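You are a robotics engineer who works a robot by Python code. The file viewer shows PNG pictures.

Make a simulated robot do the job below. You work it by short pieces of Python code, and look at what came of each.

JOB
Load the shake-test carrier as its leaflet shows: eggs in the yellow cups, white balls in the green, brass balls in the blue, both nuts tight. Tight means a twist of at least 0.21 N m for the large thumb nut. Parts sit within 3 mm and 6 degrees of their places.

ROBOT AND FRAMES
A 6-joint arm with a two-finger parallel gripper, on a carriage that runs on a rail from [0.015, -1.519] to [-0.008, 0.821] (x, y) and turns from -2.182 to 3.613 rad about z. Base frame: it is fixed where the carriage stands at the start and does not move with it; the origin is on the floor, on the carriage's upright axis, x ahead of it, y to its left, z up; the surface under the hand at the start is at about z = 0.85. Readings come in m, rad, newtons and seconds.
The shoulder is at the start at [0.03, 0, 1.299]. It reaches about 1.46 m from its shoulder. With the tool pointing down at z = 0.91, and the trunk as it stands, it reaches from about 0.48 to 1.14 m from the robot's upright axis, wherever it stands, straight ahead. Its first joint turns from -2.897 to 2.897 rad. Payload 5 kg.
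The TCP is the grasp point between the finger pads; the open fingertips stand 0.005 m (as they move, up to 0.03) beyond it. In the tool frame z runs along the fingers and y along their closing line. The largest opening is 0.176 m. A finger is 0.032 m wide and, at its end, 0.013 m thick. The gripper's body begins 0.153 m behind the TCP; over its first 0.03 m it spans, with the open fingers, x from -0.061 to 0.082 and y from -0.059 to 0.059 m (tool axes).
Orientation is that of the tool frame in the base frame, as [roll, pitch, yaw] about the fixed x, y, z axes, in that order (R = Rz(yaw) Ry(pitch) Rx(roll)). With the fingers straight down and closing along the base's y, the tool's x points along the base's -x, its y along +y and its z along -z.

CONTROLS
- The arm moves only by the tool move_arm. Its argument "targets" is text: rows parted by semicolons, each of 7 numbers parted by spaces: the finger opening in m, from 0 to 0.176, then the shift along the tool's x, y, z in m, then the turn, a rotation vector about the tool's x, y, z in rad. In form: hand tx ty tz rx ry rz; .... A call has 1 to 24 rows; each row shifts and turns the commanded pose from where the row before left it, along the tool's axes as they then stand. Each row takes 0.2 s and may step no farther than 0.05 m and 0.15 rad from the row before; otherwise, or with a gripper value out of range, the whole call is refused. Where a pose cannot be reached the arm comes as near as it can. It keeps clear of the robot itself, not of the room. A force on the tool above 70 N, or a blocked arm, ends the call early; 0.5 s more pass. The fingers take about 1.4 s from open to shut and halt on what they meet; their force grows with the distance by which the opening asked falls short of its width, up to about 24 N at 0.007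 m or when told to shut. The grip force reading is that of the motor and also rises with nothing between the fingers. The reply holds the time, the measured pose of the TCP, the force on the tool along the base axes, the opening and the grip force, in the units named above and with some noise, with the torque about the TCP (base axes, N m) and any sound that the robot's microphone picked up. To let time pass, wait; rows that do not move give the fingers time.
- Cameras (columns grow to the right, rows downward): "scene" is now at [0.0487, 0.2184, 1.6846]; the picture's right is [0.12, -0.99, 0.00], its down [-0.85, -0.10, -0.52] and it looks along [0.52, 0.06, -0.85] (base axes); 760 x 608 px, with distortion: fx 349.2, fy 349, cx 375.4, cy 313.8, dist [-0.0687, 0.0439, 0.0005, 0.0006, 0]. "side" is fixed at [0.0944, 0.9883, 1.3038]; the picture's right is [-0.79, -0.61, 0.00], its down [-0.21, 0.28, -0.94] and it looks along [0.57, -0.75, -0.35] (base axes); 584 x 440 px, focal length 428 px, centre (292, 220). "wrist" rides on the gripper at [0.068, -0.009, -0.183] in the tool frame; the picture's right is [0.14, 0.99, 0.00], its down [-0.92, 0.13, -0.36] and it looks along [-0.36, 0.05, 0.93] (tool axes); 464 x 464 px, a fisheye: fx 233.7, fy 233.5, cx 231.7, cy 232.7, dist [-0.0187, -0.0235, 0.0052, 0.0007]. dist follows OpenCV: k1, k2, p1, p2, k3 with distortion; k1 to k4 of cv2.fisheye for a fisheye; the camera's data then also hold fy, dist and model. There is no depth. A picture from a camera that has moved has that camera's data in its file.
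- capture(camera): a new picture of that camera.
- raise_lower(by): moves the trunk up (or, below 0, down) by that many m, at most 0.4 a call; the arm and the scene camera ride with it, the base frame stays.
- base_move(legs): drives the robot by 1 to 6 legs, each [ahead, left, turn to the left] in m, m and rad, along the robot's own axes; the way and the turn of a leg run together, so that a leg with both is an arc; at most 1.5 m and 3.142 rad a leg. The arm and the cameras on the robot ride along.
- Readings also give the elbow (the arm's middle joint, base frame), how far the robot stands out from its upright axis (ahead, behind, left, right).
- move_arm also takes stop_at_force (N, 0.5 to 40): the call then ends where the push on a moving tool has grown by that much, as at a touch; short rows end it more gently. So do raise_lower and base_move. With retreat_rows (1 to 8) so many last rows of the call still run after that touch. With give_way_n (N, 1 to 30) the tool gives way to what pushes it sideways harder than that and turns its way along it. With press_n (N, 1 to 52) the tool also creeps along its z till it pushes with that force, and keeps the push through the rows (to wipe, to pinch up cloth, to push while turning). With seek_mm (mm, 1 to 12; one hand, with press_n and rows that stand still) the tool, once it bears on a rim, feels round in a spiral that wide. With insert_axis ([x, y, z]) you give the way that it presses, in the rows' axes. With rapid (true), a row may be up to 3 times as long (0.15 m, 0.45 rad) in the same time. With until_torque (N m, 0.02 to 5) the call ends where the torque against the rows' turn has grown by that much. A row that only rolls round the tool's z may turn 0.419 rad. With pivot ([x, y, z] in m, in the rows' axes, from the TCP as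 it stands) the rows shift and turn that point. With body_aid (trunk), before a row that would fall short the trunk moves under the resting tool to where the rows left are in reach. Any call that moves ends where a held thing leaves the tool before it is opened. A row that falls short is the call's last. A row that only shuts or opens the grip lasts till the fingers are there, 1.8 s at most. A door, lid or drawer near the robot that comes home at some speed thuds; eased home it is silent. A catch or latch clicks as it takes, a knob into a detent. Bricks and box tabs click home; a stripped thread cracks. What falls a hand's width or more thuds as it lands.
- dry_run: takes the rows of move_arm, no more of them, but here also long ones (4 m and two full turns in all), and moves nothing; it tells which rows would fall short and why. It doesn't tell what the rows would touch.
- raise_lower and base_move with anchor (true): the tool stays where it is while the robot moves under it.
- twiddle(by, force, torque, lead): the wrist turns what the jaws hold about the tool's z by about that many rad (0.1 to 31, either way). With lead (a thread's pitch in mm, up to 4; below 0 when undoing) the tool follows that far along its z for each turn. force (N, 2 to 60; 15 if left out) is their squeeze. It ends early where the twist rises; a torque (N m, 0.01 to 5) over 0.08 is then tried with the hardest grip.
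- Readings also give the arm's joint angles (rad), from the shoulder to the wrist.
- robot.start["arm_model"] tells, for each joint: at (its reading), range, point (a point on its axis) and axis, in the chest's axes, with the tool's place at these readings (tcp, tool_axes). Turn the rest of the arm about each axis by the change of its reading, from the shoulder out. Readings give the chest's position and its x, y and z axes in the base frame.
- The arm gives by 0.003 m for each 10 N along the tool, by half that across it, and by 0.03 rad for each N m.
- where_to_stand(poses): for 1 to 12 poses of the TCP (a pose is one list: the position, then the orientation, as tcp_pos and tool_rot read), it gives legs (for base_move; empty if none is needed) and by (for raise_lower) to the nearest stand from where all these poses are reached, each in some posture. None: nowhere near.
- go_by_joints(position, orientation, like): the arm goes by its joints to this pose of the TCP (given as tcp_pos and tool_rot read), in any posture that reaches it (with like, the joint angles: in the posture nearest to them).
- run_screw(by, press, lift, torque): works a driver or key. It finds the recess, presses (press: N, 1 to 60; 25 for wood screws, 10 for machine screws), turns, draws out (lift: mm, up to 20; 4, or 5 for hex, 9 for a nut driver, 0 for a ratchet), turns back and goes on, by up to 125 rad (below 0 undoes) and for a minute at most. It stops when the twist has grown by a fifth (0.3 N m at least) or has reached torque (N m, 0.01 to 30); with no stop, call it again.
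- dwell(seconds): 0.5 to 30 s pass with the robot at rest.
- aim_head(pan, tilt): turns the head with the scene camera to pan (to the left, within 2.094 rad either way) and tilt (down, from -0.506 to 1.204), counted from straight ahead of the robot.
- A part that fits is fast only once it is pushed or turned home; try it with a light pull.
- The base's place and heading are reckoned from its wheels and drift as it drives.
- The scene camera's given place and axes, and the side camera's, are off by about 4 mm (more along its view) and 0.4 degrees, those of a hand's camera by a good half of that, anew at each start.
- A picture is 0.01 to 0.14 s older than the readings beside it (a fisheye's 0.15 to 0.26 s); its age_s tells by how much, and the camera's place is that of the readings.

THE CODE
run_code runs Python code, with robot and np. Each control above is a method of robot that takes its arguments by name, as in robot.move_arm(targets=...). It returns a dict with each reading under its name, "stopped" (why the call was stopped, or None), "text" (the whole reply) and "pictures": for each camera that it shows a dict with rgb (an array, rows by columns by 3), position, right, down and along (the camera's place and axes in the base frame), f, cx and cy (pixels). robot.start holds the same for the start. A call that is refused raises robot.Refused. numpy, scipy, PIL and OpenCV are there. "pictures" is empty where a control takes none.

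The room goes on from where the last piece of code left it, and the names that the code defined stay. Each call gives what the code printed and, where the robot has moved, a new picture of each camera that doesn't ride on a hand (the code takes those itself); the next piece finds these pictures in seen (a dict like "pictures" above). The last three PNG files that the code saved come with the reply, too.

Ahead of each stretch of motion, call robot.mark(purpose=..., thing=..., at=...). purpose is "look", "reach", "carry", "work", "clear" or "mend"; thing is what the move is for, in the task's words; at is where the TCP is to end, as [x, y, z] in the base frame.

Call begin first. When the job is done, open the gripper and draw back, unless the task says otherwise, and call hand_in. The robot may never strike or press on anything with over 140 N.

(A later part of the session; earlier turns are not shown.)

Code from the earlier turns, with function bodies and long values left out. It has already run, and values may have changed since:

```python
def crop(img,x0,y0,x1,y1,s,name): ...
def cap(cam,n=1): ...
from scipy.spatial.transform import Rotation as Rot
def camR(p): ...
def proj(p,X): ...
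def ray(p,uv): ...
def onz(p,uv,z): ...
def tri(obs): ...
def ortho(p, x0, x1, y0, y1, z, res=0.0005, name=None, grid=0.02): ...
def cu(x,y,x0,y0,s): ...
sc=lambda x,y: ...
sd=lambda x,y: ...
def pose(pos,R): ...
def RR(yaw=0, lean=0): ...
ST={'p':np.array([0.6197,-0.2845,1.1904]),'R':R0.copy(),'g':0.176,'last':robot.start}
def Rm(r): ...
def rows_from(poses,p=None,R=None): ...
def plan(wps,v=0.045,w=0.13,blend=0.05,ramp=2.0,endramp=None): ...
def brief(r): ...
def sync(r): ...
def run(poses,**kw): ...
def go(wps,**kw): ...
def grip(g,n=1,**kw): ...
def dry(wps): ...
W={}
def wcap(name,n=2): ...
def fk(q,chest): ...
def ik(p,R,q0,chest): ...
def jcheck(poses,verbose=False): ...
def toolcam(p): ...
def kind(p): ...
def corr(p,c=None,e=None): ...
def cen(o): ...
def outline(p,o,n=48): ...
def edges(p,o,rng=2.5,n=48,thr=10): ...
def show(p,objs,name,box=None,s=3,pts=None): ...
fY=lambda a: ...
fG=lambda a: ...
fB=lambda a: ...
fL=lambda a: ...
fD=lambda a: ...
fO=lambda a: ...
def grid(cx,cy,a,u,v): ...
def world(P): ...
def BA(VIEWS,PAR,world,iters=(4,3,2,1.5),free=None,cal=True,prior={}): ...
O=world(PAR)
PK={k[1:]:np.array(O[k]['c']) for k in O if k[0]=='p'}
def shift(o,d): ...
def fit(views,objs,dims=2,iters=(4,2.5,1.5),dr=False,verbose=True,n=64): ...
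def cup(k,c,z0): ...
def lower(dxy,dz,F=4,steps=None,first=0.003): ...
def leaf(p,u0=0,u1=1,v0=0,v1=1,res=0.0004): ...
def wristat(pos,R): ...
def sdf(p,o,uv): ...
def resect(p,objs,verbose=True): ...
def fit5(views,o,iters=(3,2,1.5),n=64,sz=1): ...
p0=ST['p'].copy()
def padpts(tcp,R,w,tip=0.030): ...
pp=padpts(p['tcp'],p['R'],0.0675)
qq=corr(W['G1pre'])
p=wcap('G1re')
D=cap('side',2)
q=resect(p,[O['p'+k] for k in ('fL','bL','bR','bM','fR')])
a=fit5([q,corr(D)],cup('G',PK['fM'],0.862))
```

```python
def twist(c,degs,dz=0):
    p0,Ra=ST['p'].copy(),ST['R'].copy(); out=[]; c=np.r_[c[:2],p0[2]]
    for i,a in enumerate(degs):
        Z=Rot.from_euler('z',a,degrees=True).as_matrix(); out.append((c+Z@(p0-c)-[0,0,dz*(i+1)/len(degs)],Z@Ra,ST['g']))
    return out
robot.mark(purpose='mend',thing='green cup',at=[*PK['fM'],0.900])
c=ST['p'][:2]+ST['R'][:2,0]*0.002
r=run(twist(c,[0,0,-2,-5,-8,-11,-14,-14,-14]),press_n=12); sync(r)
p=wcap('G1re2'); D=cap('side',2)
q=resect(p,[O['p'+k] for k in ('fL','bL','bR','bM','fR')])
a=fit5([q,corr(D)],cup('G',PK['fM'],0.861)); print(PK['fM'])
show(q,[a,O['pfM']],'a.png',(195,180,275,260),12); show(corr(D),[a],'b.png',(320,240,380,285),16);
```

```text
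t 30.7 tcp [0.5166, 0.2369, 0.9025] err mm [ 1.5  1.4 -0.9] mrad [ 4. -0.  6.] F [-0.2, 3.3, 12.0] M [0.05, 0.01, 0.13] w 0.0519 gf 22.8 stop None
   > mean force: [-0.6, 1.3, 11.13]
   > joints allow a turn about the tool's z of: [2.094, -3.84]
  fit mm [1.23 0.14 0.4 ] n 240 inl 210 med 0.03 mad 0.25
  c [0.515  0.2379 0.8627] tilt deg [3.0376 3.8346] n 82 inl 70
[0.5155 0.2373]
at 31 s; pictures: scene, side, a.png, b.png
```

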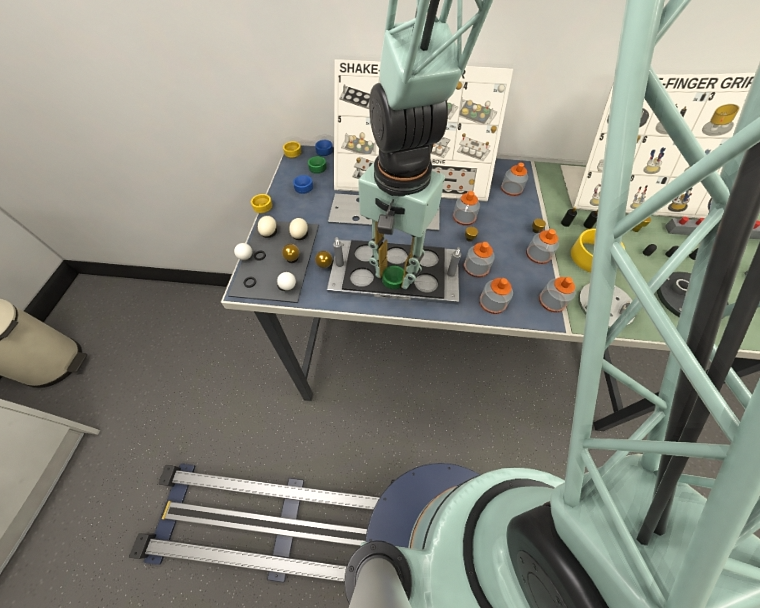

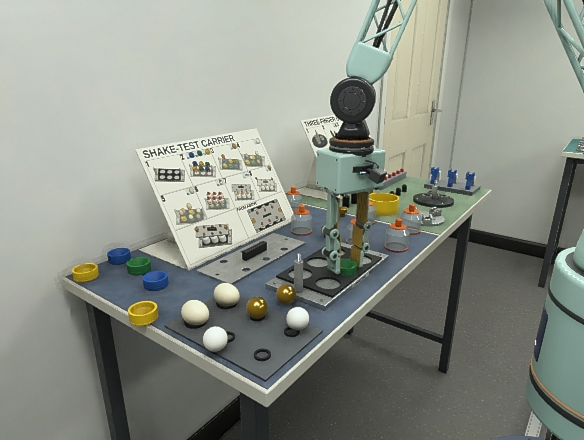

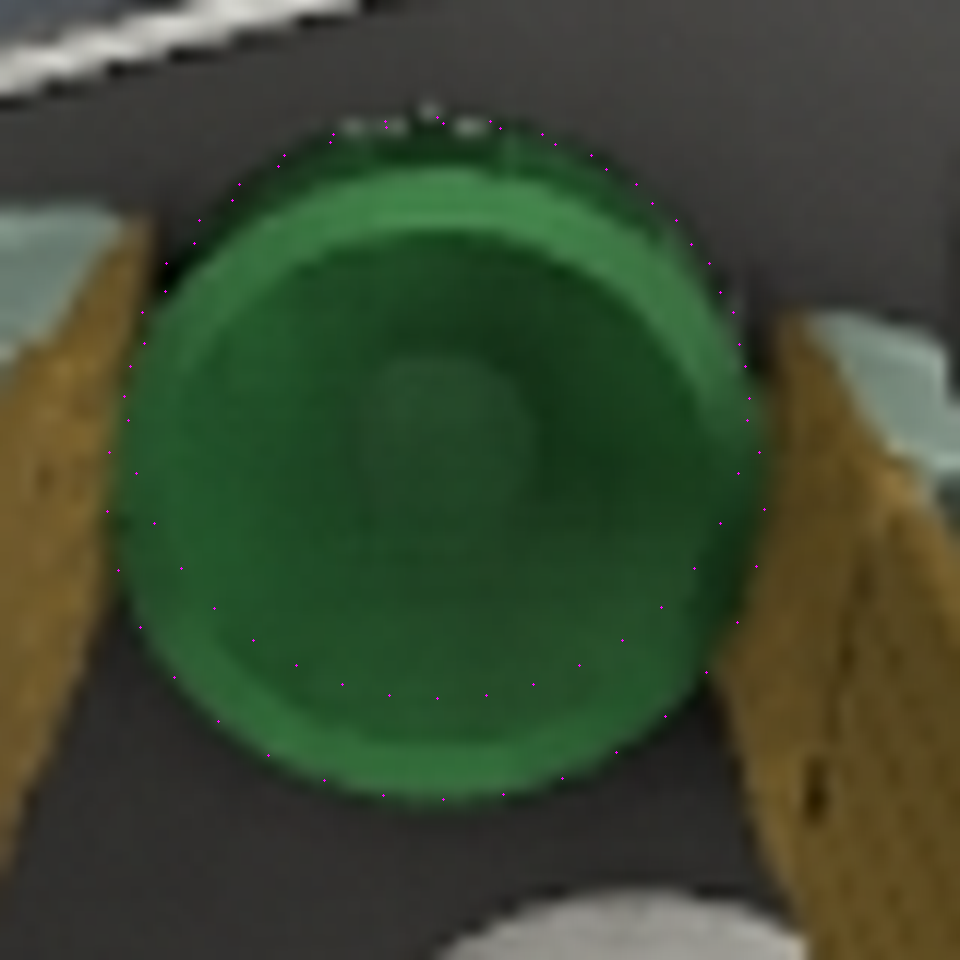

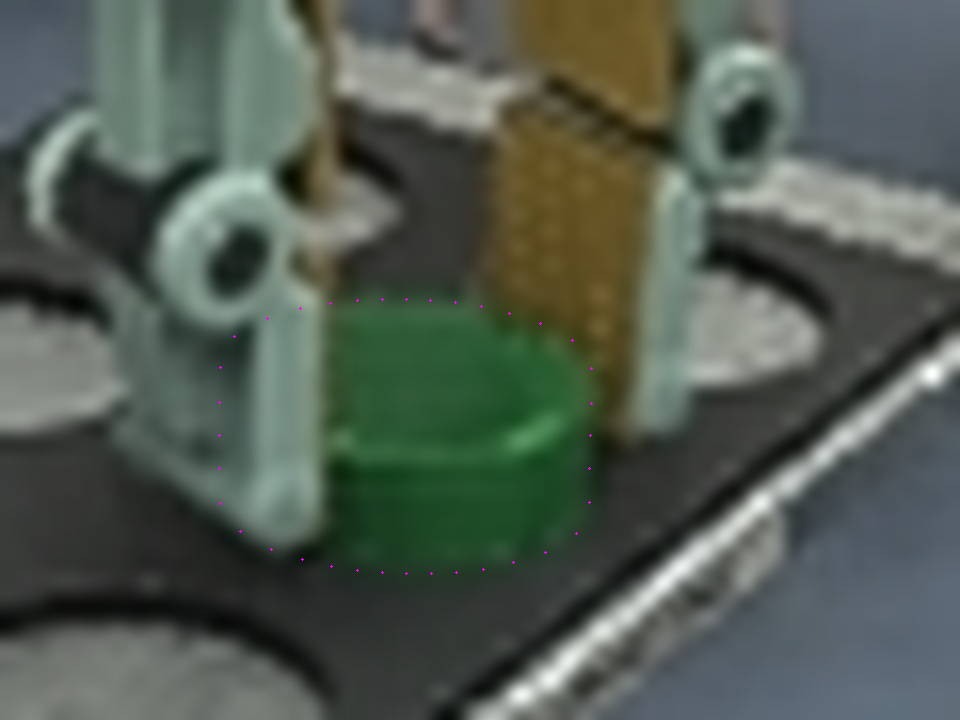

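```python
def seq(steps):
    """steps: (base shift, lean deg, pivot in tool frame)"""
    p,R=ST['p'].copy(),ST['R'].copy(); out=[]
    for s in steps:
        d=np.array(s[0],float); a=s[1] if len(s)>1 else 0; pv=np.array(s[2] if len(s)>2 else [0,0,0.])
        R2=R@Rot.from_euler('y',-a,degrees=True).as_matrix(); p=p+R@pv-R2@pv+d; R=R2; out.append((p.copy(),R.copy(),ST['g']))
    return out
ex=ST['R'][:,0].copy(); HI=[0.0275,0,0.0378]
r=run(seq([([0,0,0.002],),([0,-0.0003,0.0018],),([0,0,0],1.1,HI),(-ex*0.0003,1.1,HI),(-ex*0.0004,1.1,HI),([0,0,0],),([0,0,0],),([0,0,0],)]))
p=wcap('G1re3'); D=cap('side',2)
q=resect(p,[O['p'+k] for k in ('fL','bL','bR','bM','fR')])
a=fit5([q,corr(D)],cup('G',PK['fM'],0.863)); print(PK['fM'])
show(q,[a,O['pfM']],'a.png',(195,180,275,260),12); show(corr(D),[a],'b.png',(320,240,380,285),16);
```

```text
t 32.3 tcp [0.5163, 0.2375, 0.9053] err mm [ 1.1  0.3 -2.5] mrad [-2.  3. -6.] F [-1.5, 1.5, 0.1] M [0.13, -0.04, 0.0] w 0.0519 gf 23.1 stop None
   > mean force: [-1.65, 1.36, 0.04]
   > joints allow a turn about the tool's z of: [1.92, -4.014]
  fit mm [ 0.23 -0.13  0.62] n 238 inl 214 med 0.03 mad 0.23
  c [0.515  0.2374 0.8639] tilt deg [0.6745 2.4309] n 88 inl 73
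[0.5155 0.2373]
at 32 s; pictures: scene, side, a.png, b.png
```

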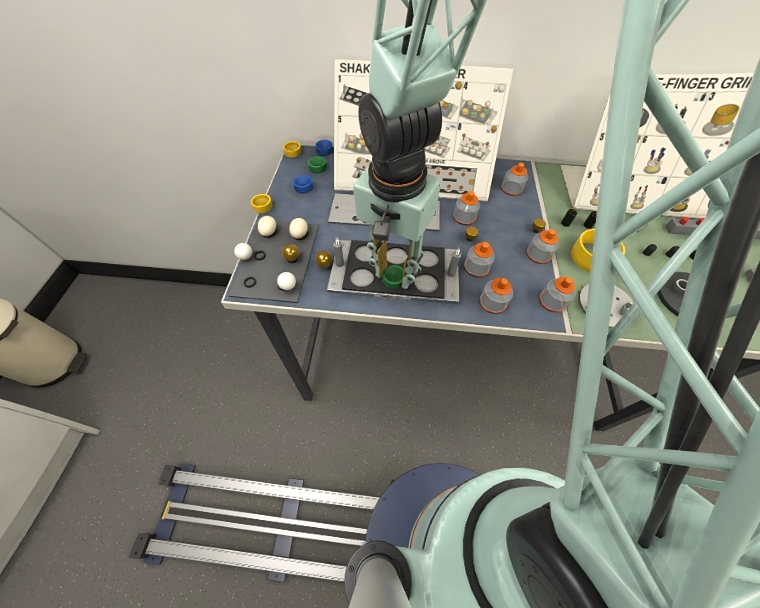

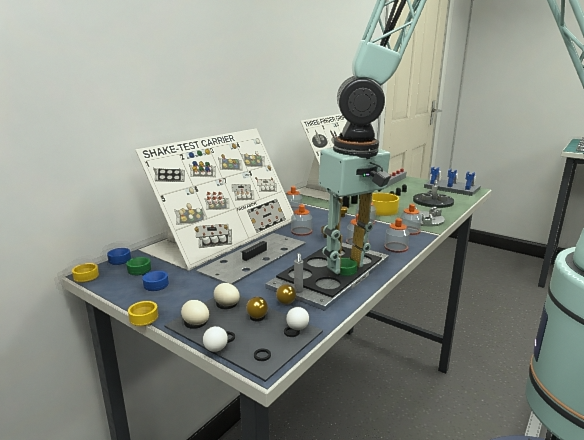

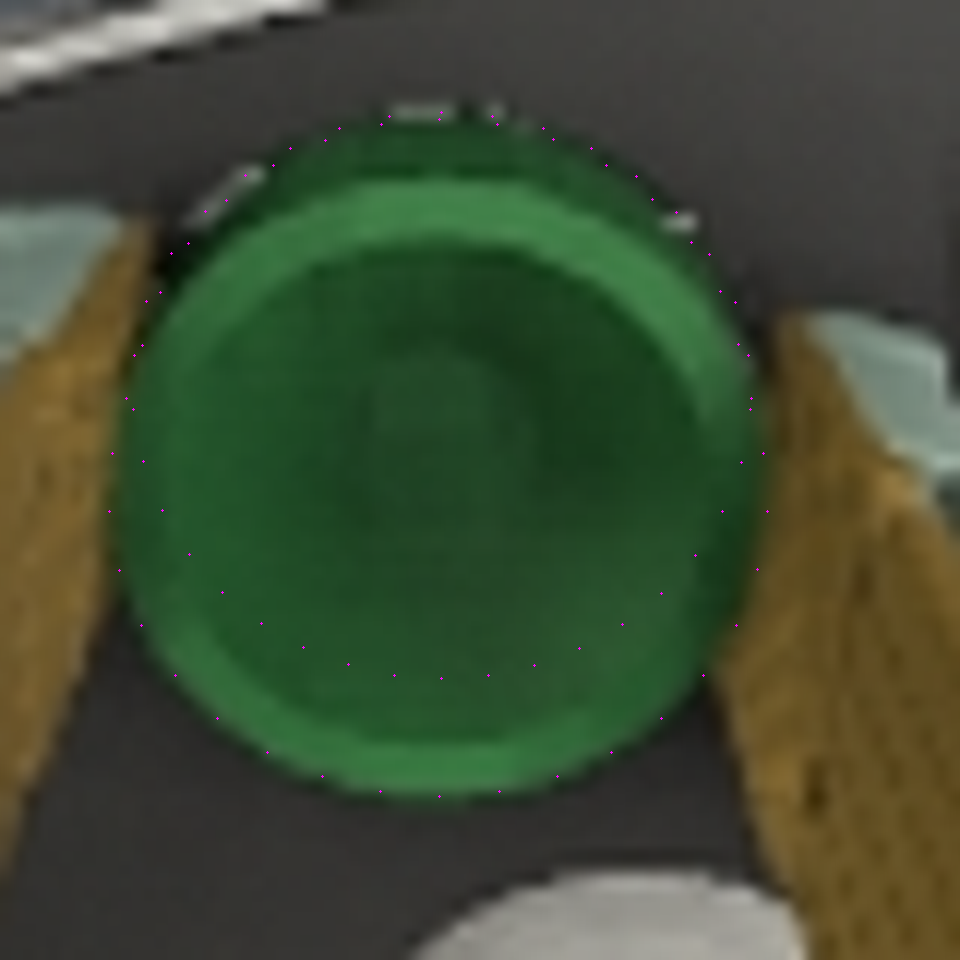

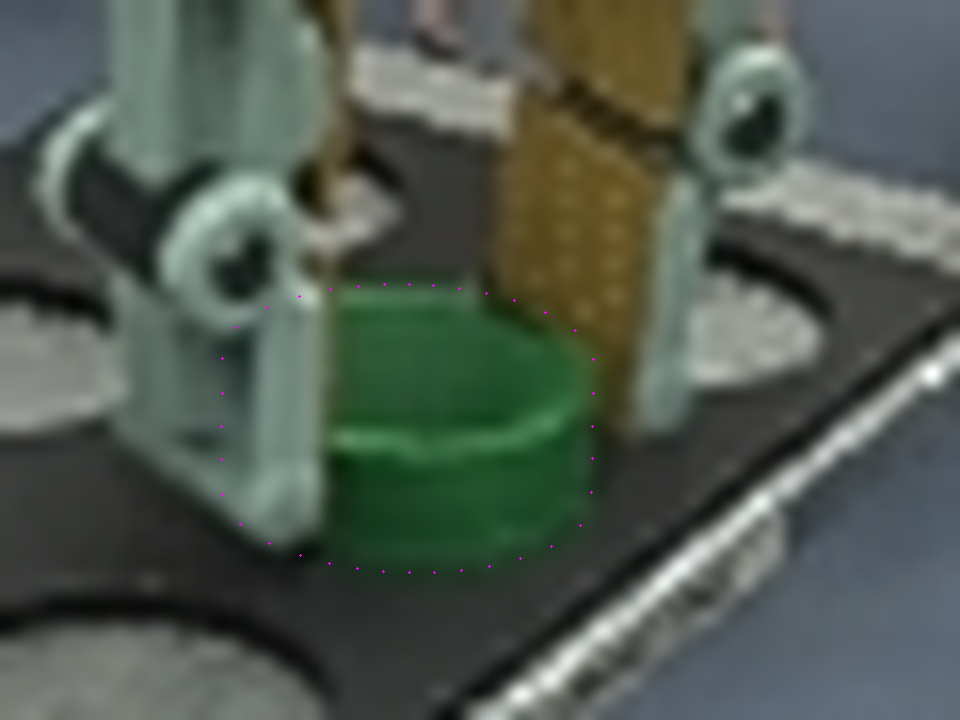

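```python
LO=[-0.0235,0,0.0422]
r=run(seq([([0,0,0],1.0,LO),([0,0,0],1.0,LO),([0,0,-0.0004],0.8,LO),([0,0,-0.001],),([0,0,-0.001],),([0,0,-0.001],),([0,0,0],),([0,0,0],),([0,0,0],)]))
p=wcap('G1re4'); D=cap('side',2)
q=resect(p,[O['p'+k] for k in ('fL','bL','bR','bM','fR')])
a=fit5([q,corr(D)],cup('G',PK['fM'],0.862)); print(PK['fM'])
show(q,[a,O['pfM']],'a.png',(195,180,275,260),12); show(corr(D),[a],'b.png',(320,240,380,285),16);
```

```text
t 34.2 tcp [0.513, 0.2368, 0.9022] err mm [-0.4 -1.1 -0.9] mrad [ 6. -1. -8.] F [2.3, 3.6, 8.7] M [0.27, -0.06, 0.07] w 0.0513 gf 23.0 stop None
   > mean force: [1.75, 3.4, 8.93]
   > joints allow a turn about the tool's z of: [1.745, -4.189]
  fit mm [-0.51 -0.27 -0.27] n 233 inl 207 med -0.01 mad 0.25
  c [0.5145 0.2374 0.8628] tilt deg [2.4923 4.5207] n 75 inl 67
[0.5155 0.2373]
at 34 s; pictures: scene, side, a.png, b.png
```

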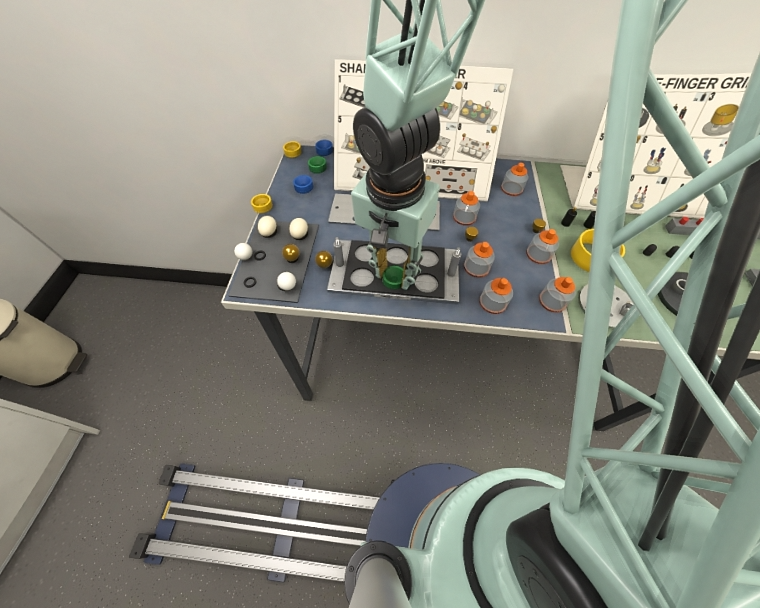

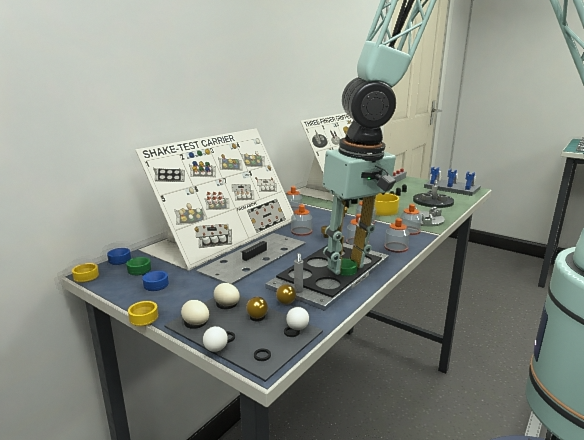

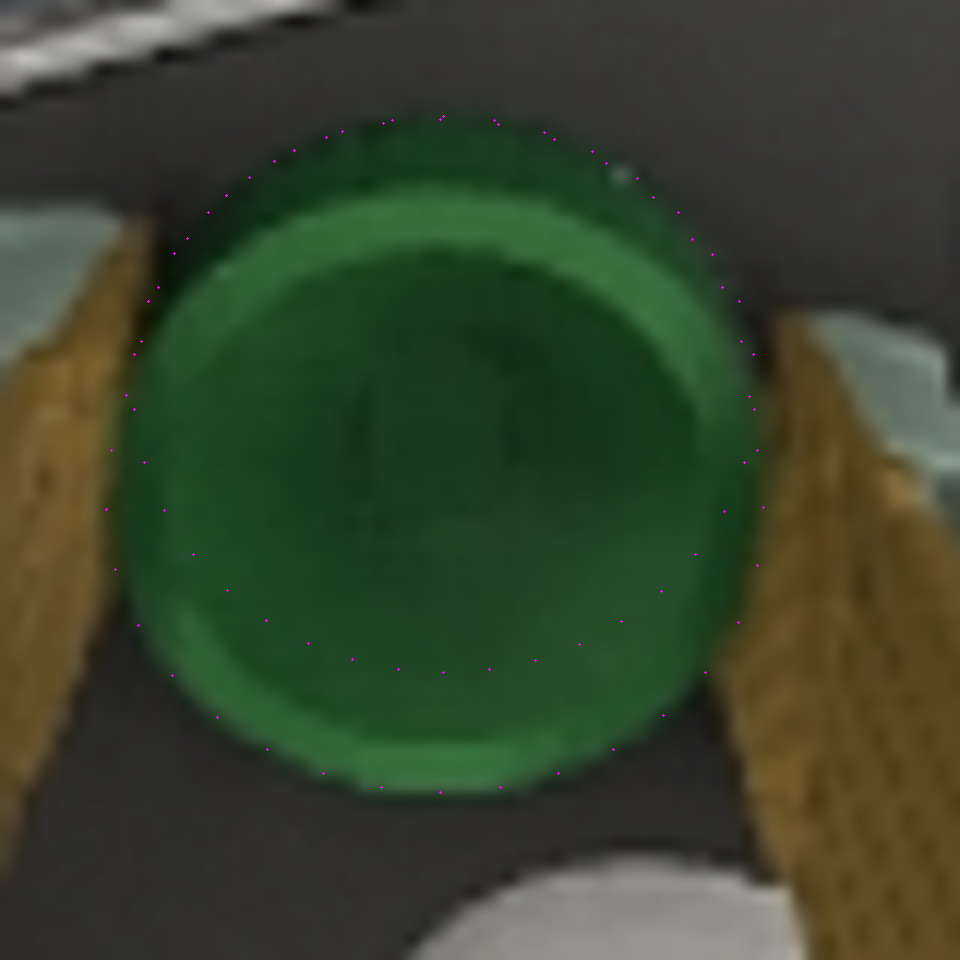

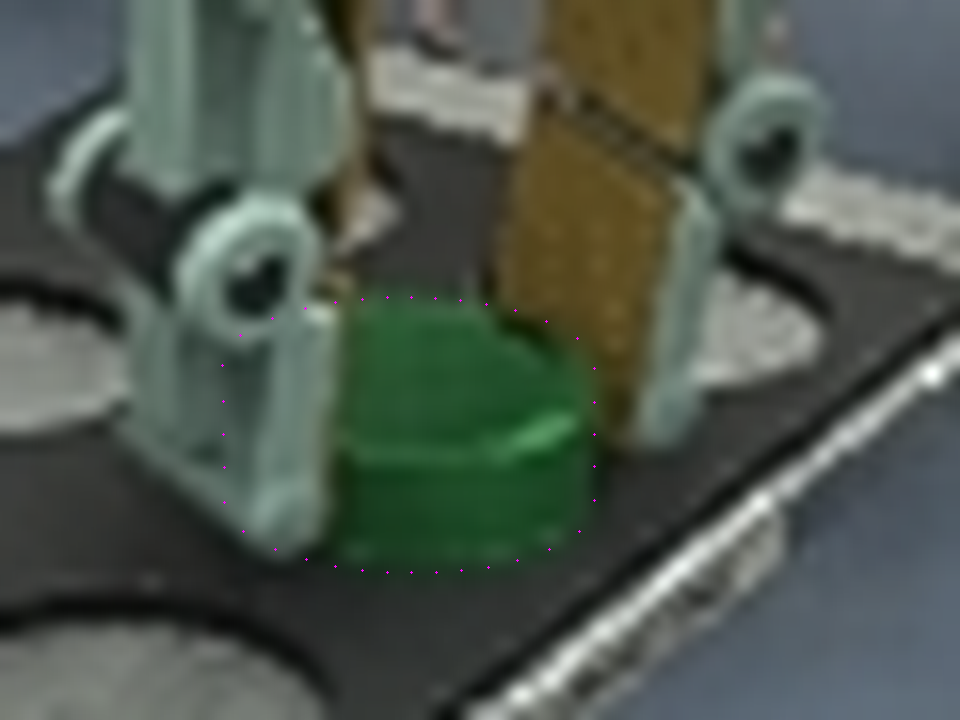

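```python
ex=ST['R'][:,0].copy(); ex[2]=0; ex/=np.linalg.norm(ex); ey=np.cross(ex,[0,0,1]); print(ex,ey)
r=run(seq([([0,0,0.0018],),([0,0,0.0018],),(-ex*0.0007,),(-ex*0.0008,),([0,0,0],),([0,0,0],),([0,0,0],),([0,0,0],)]))
def look(name,k='G',pk='fM',z=0.863,others=('fL','bL','bR','bM','fR')):
    global p,D,q,a
    p=wcap(name); D=cap('side',2)
    q=resect(p,[O['p'+k] for k in others])
    a=fit5([q,corr(D)],cup(k,PK[pk],z)); print(PK[pk])
    show(q,[a,O['p'+pk]],'a.png',(195,180,275,260),12); u=proj(corr(D),np.r_[PK[pk],0.875])[0].astype(int); show(corr(D),[a],'b.png',(u[0]-30,u[1]-25,u[0]+30,u[1]+20),16);
look('G1re5')
```

```text
[-0.9294  0.369   0.    ] [ 0.369   0.9294 -0.    ]
t 35.9 tcp [0.5133, 0.237, 0.9025] err mm [-1.5 -0.3 -4.2] mrad [ 3.  4. -8.] F [-2.4, 3.8, 0.3] M [0.13, 0.06, 0.01] w 0.0513 gf 22.6 stop None
   > mean force: [-2.75, 3.45, 0.42]
   > joints allow a turn about the tool's z of: [1.745, -4.189]
  fit mm [ 0.8  -1.47 -0.28] n 236 inl 213 med -0.01 mad 0.21
  c [0.5146 0.2375 0.8632] tilt deg [2.5843 3.5472] n 78 inl 70
[0.5155 0.2373]
at 36 s; pictures: scene, side, a.png, b.png
```

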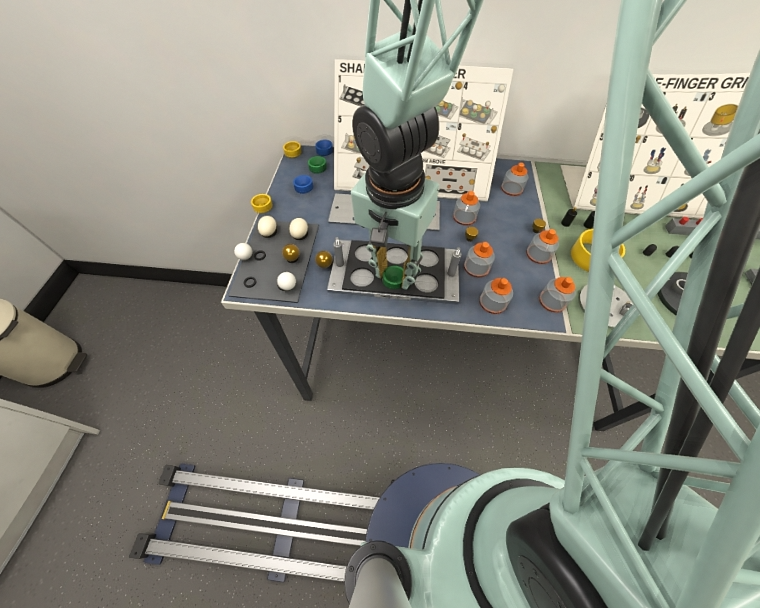

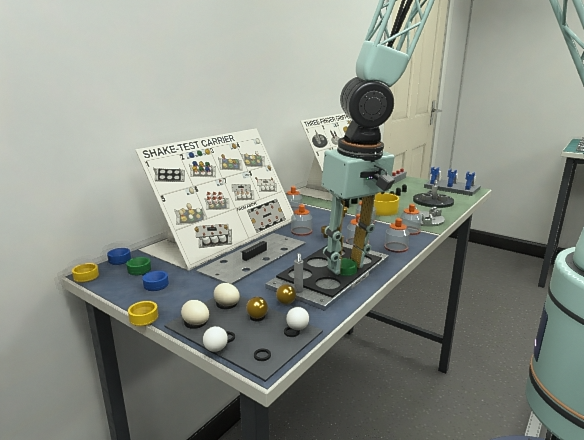

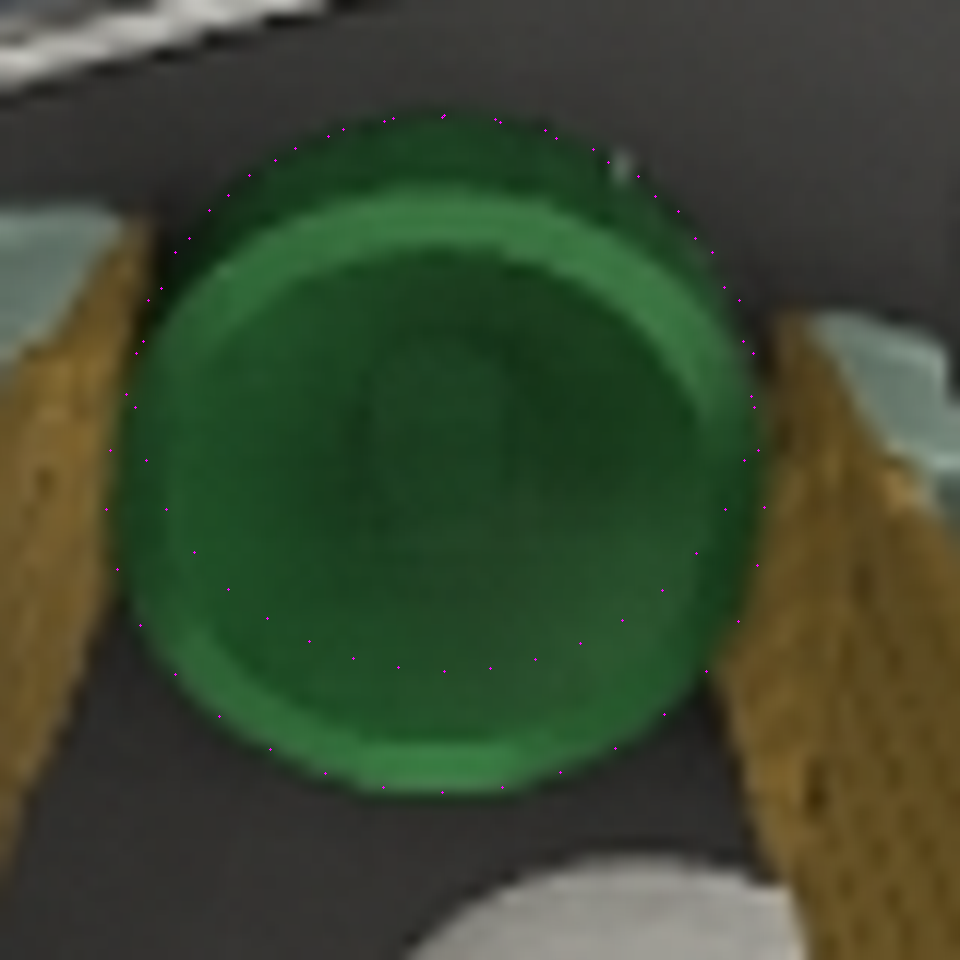

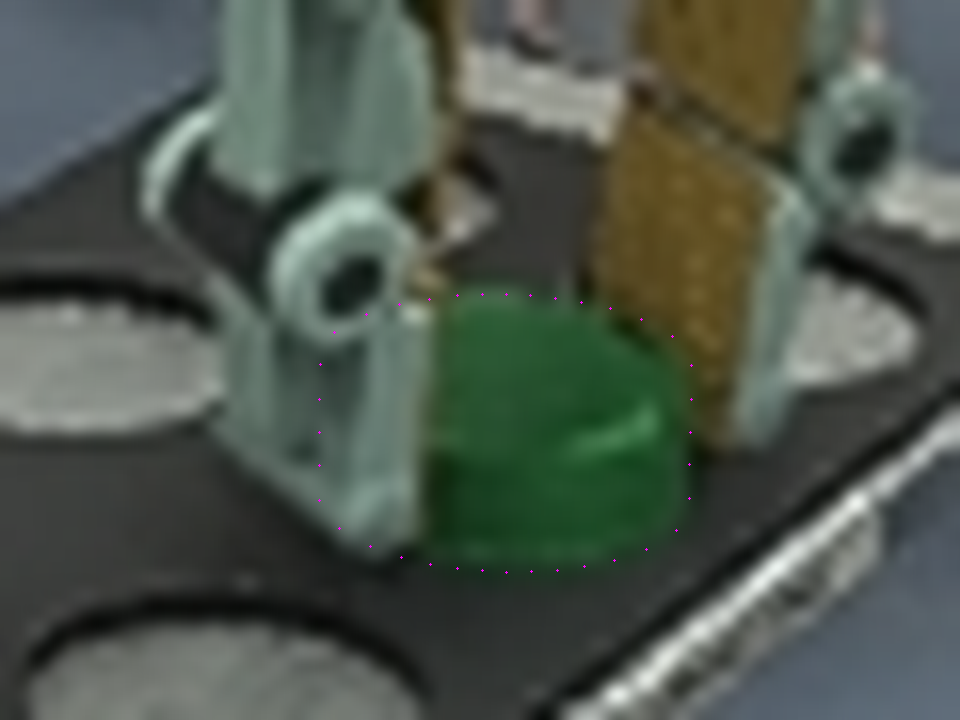

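```python
HI=ST['R'].T@(np.array([0.002,0.0005,-0.0393])+0.026*ex+[0,0,0.002]); print(HI)
r=run(seq([([0,0,0.0003],1.0,HI),(ey*0.0002,1.0,HI),(ey*0.0002,1.0,HI),([0,0,0],),([0,0,0],),([0,0,0],),([0,0,0],)]))
look('G1re6',z=0.8645)
```

```text
[0.0281 0.0011 0.0345]
t 37.4 tcp [0.5127, 0.2375, 0.9029] err mm [-0.4 -0.9 -5.3] mrad [-0. -0. -8.] F [-1.7, 2.3, 0.7] M [0.05, 0.09, -0.02] w 0.0513 gf 22.7 stop None
   > mean force: [-1.85, 1.74, -0.14]
   > joints allow a turn about the tool's z of: [1.571, -4.363]
  fit mm [-0.93 -1.64  0.69] n 226 inl 205 med -0.05 mad 0.22
  c [0.515  0.2377 0.8643] tilt deg [1.0257 1.194 ] n 75 inl 70
[0.5155 0.2373]
at 37 s; pictures: scene, side, a.png, b.png
```

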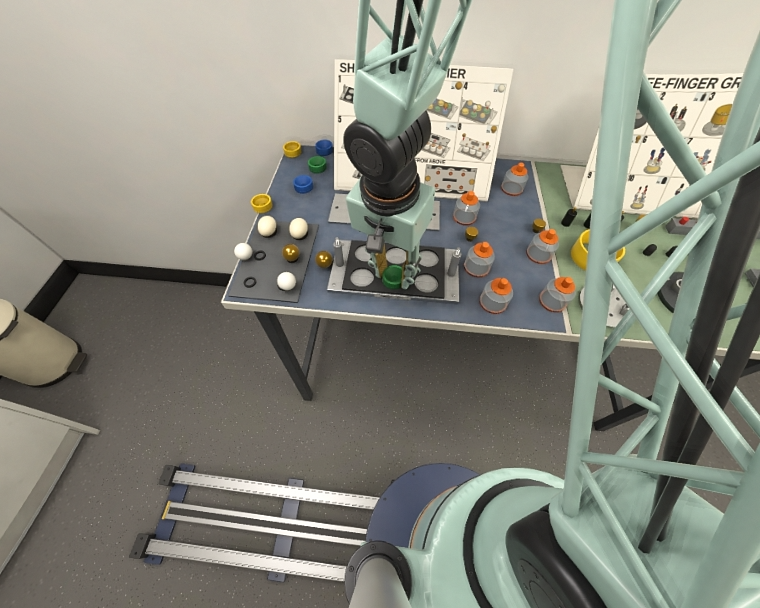

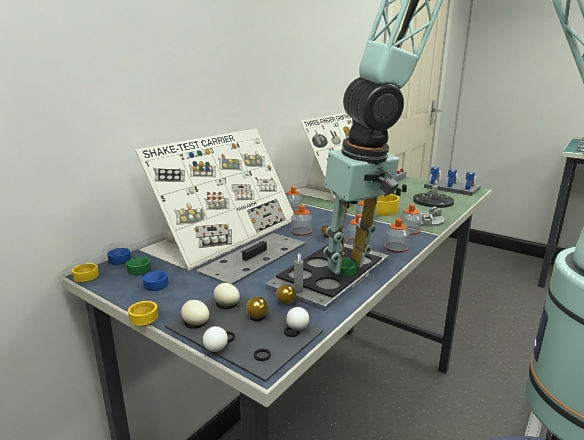

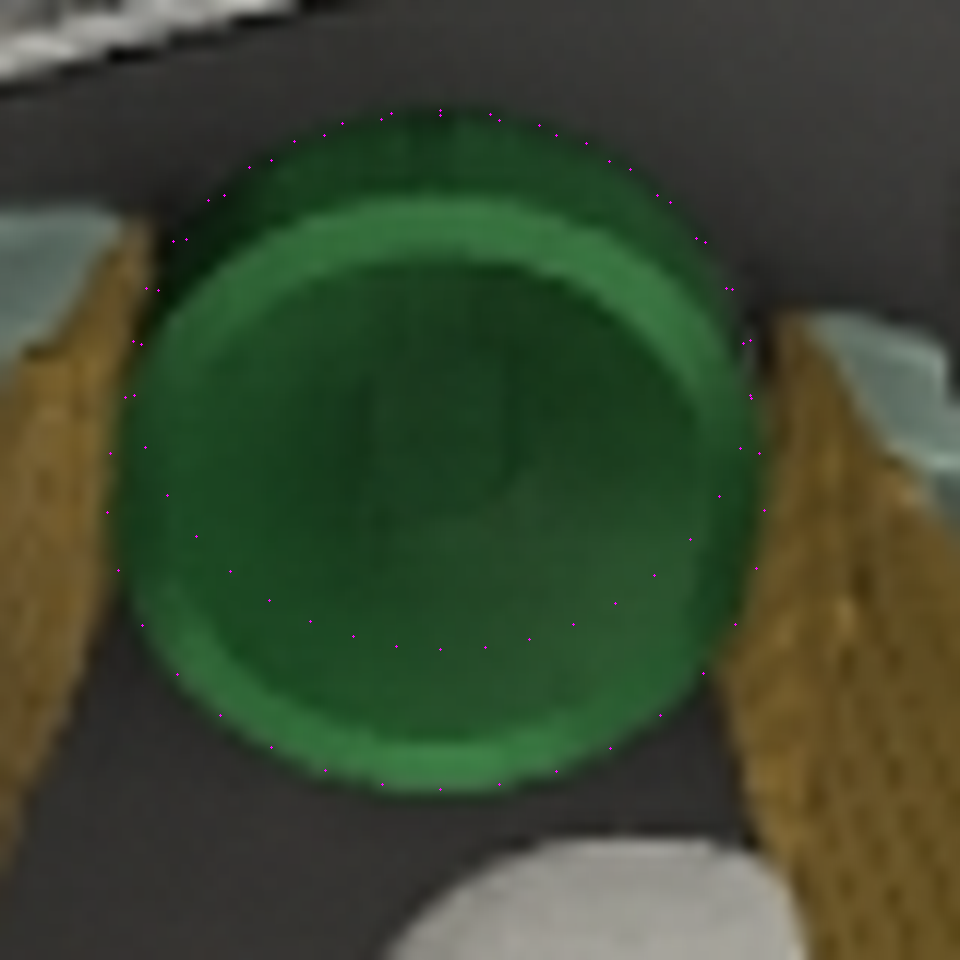

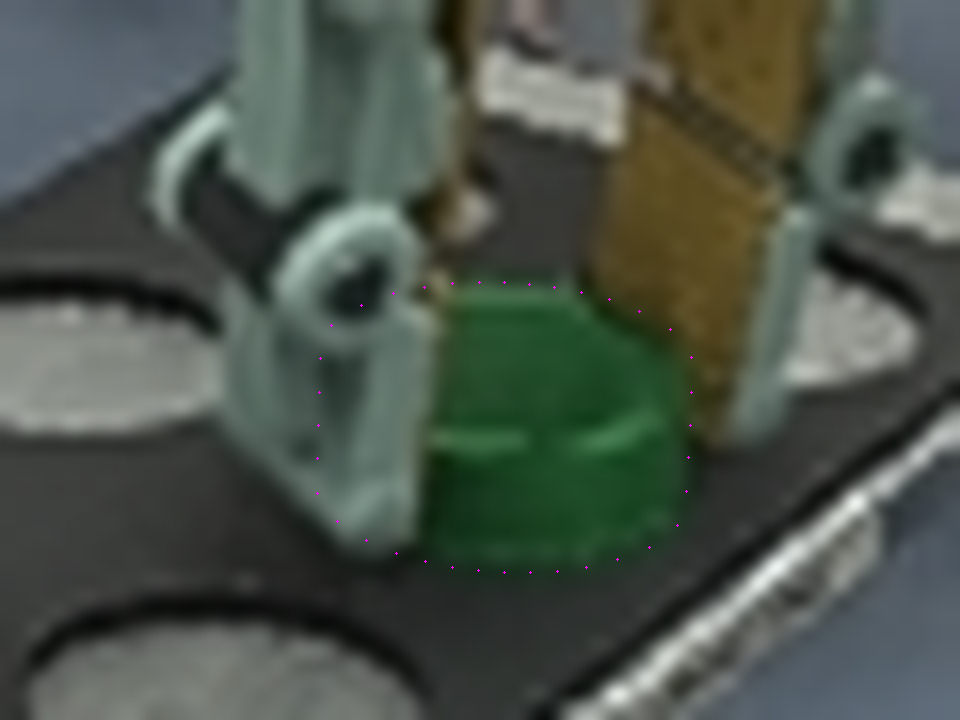

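```python
r=run(seq([([0,0,-0.0006],)]*4+[([0,0,0],)]*4))
look('G1re7',z=0.863)
```

```text
t 39.1 tcp [0.5133, 0.2371, 0.9023] err mm [ 0.2 -1.3 -3.5] mrad [ 2. -1. -6.] F [-1.4, 3.2, 0.8] M [0.1, 0.07, 0.06] w 0.0513 gf 23.4 stop None
   > mean force: [-2.47, 3.87, 2.11]
   > joints allow a turn about the tool's z of: [1.571, -4.363]
  fit mm [-0.68  0.08  0.48] n 224 inl 202 med -0.03 mad 0.29
  c [0.5148 0.2375 0.8638] tilt deg [1.1298 1.8425] n 70 inl 63
[0.5155 0.2373]
at 39 s; pictures: scene, side, a.png, b.png
```

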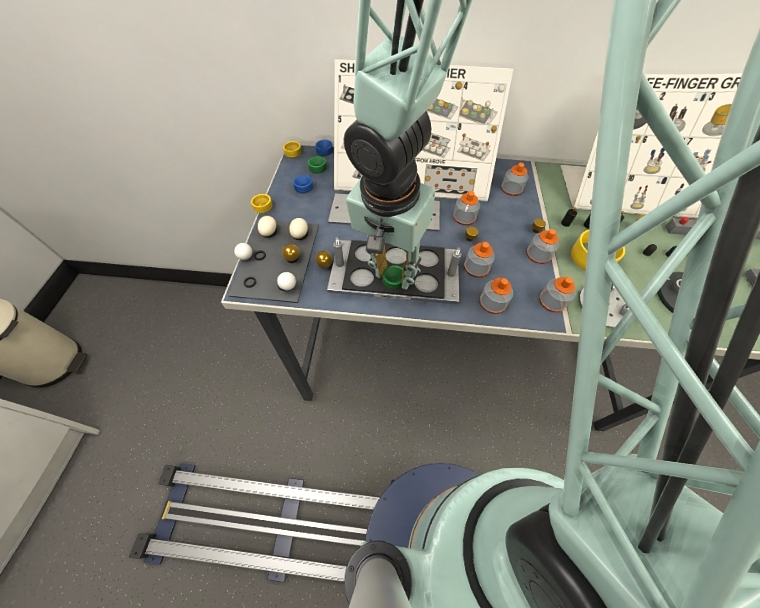

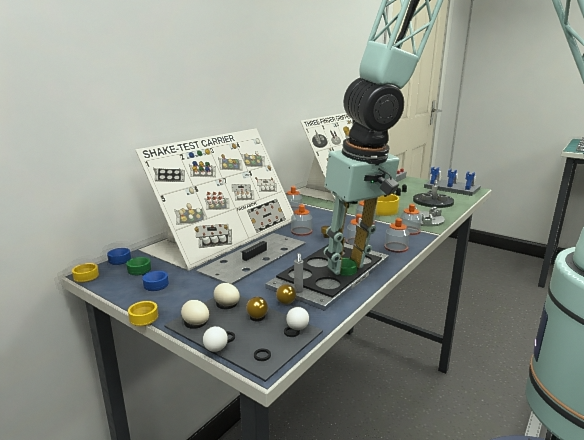

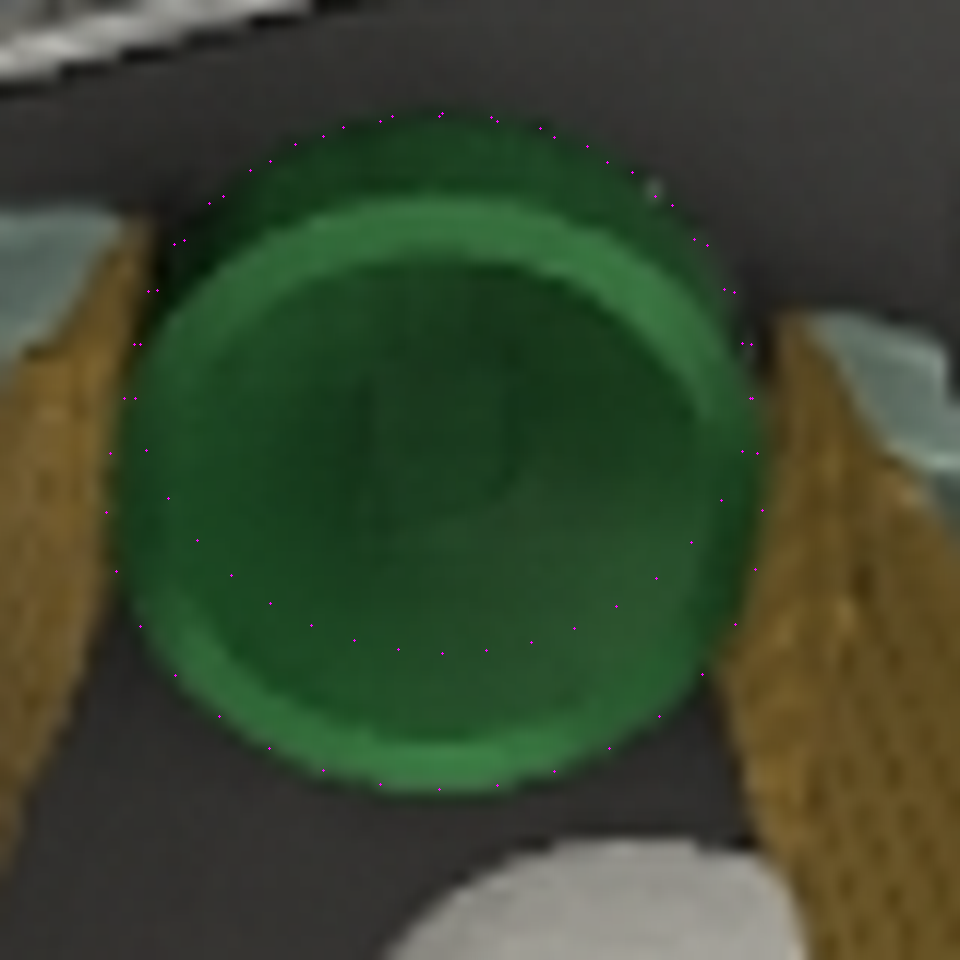

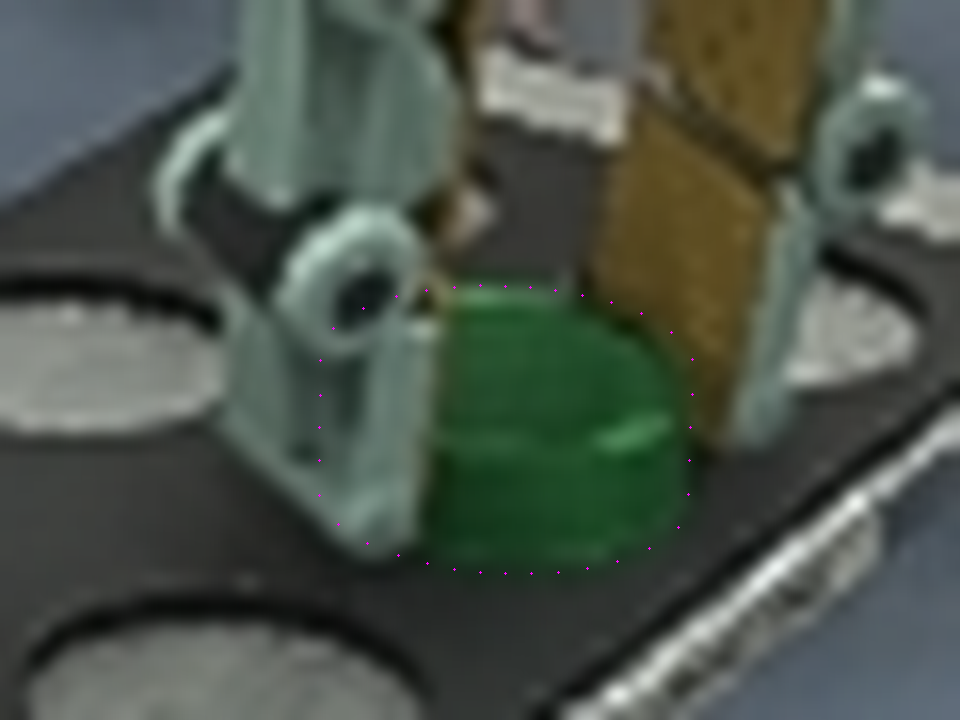

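```python
r=run(seq([([0,0.0001,-0.0005],)]*4+[([0,0,0],)]*4))
look('G1re8',z=0.8625)
```

```text
t 40.8 tcp [0.5128, 0.2377, 0.902] err mm [-0.3 -1.1 -1.8] mrad [-0. -0. -8.] F [-2.3, 0.1, 9.5] M [0.15, 0.31, -0.12] w 0.0513 gf 22.8 stop None
   > mean force: [-2.53, 0.45, 8.47]
   > joints allow a turn about the tool's z of: [1.571, -4.538]
  fit mm [-0.06 -0.75 -0.61] n 226 inl 206 med 0.02 mad 0.25
  c [0.5147 0.2377 0.8634] tilt deg [2.7203 2.7592] n 78 inl 72
[0.5155 0.2373]
at 41 s; pictures: scene, side, a.png, b.png
```

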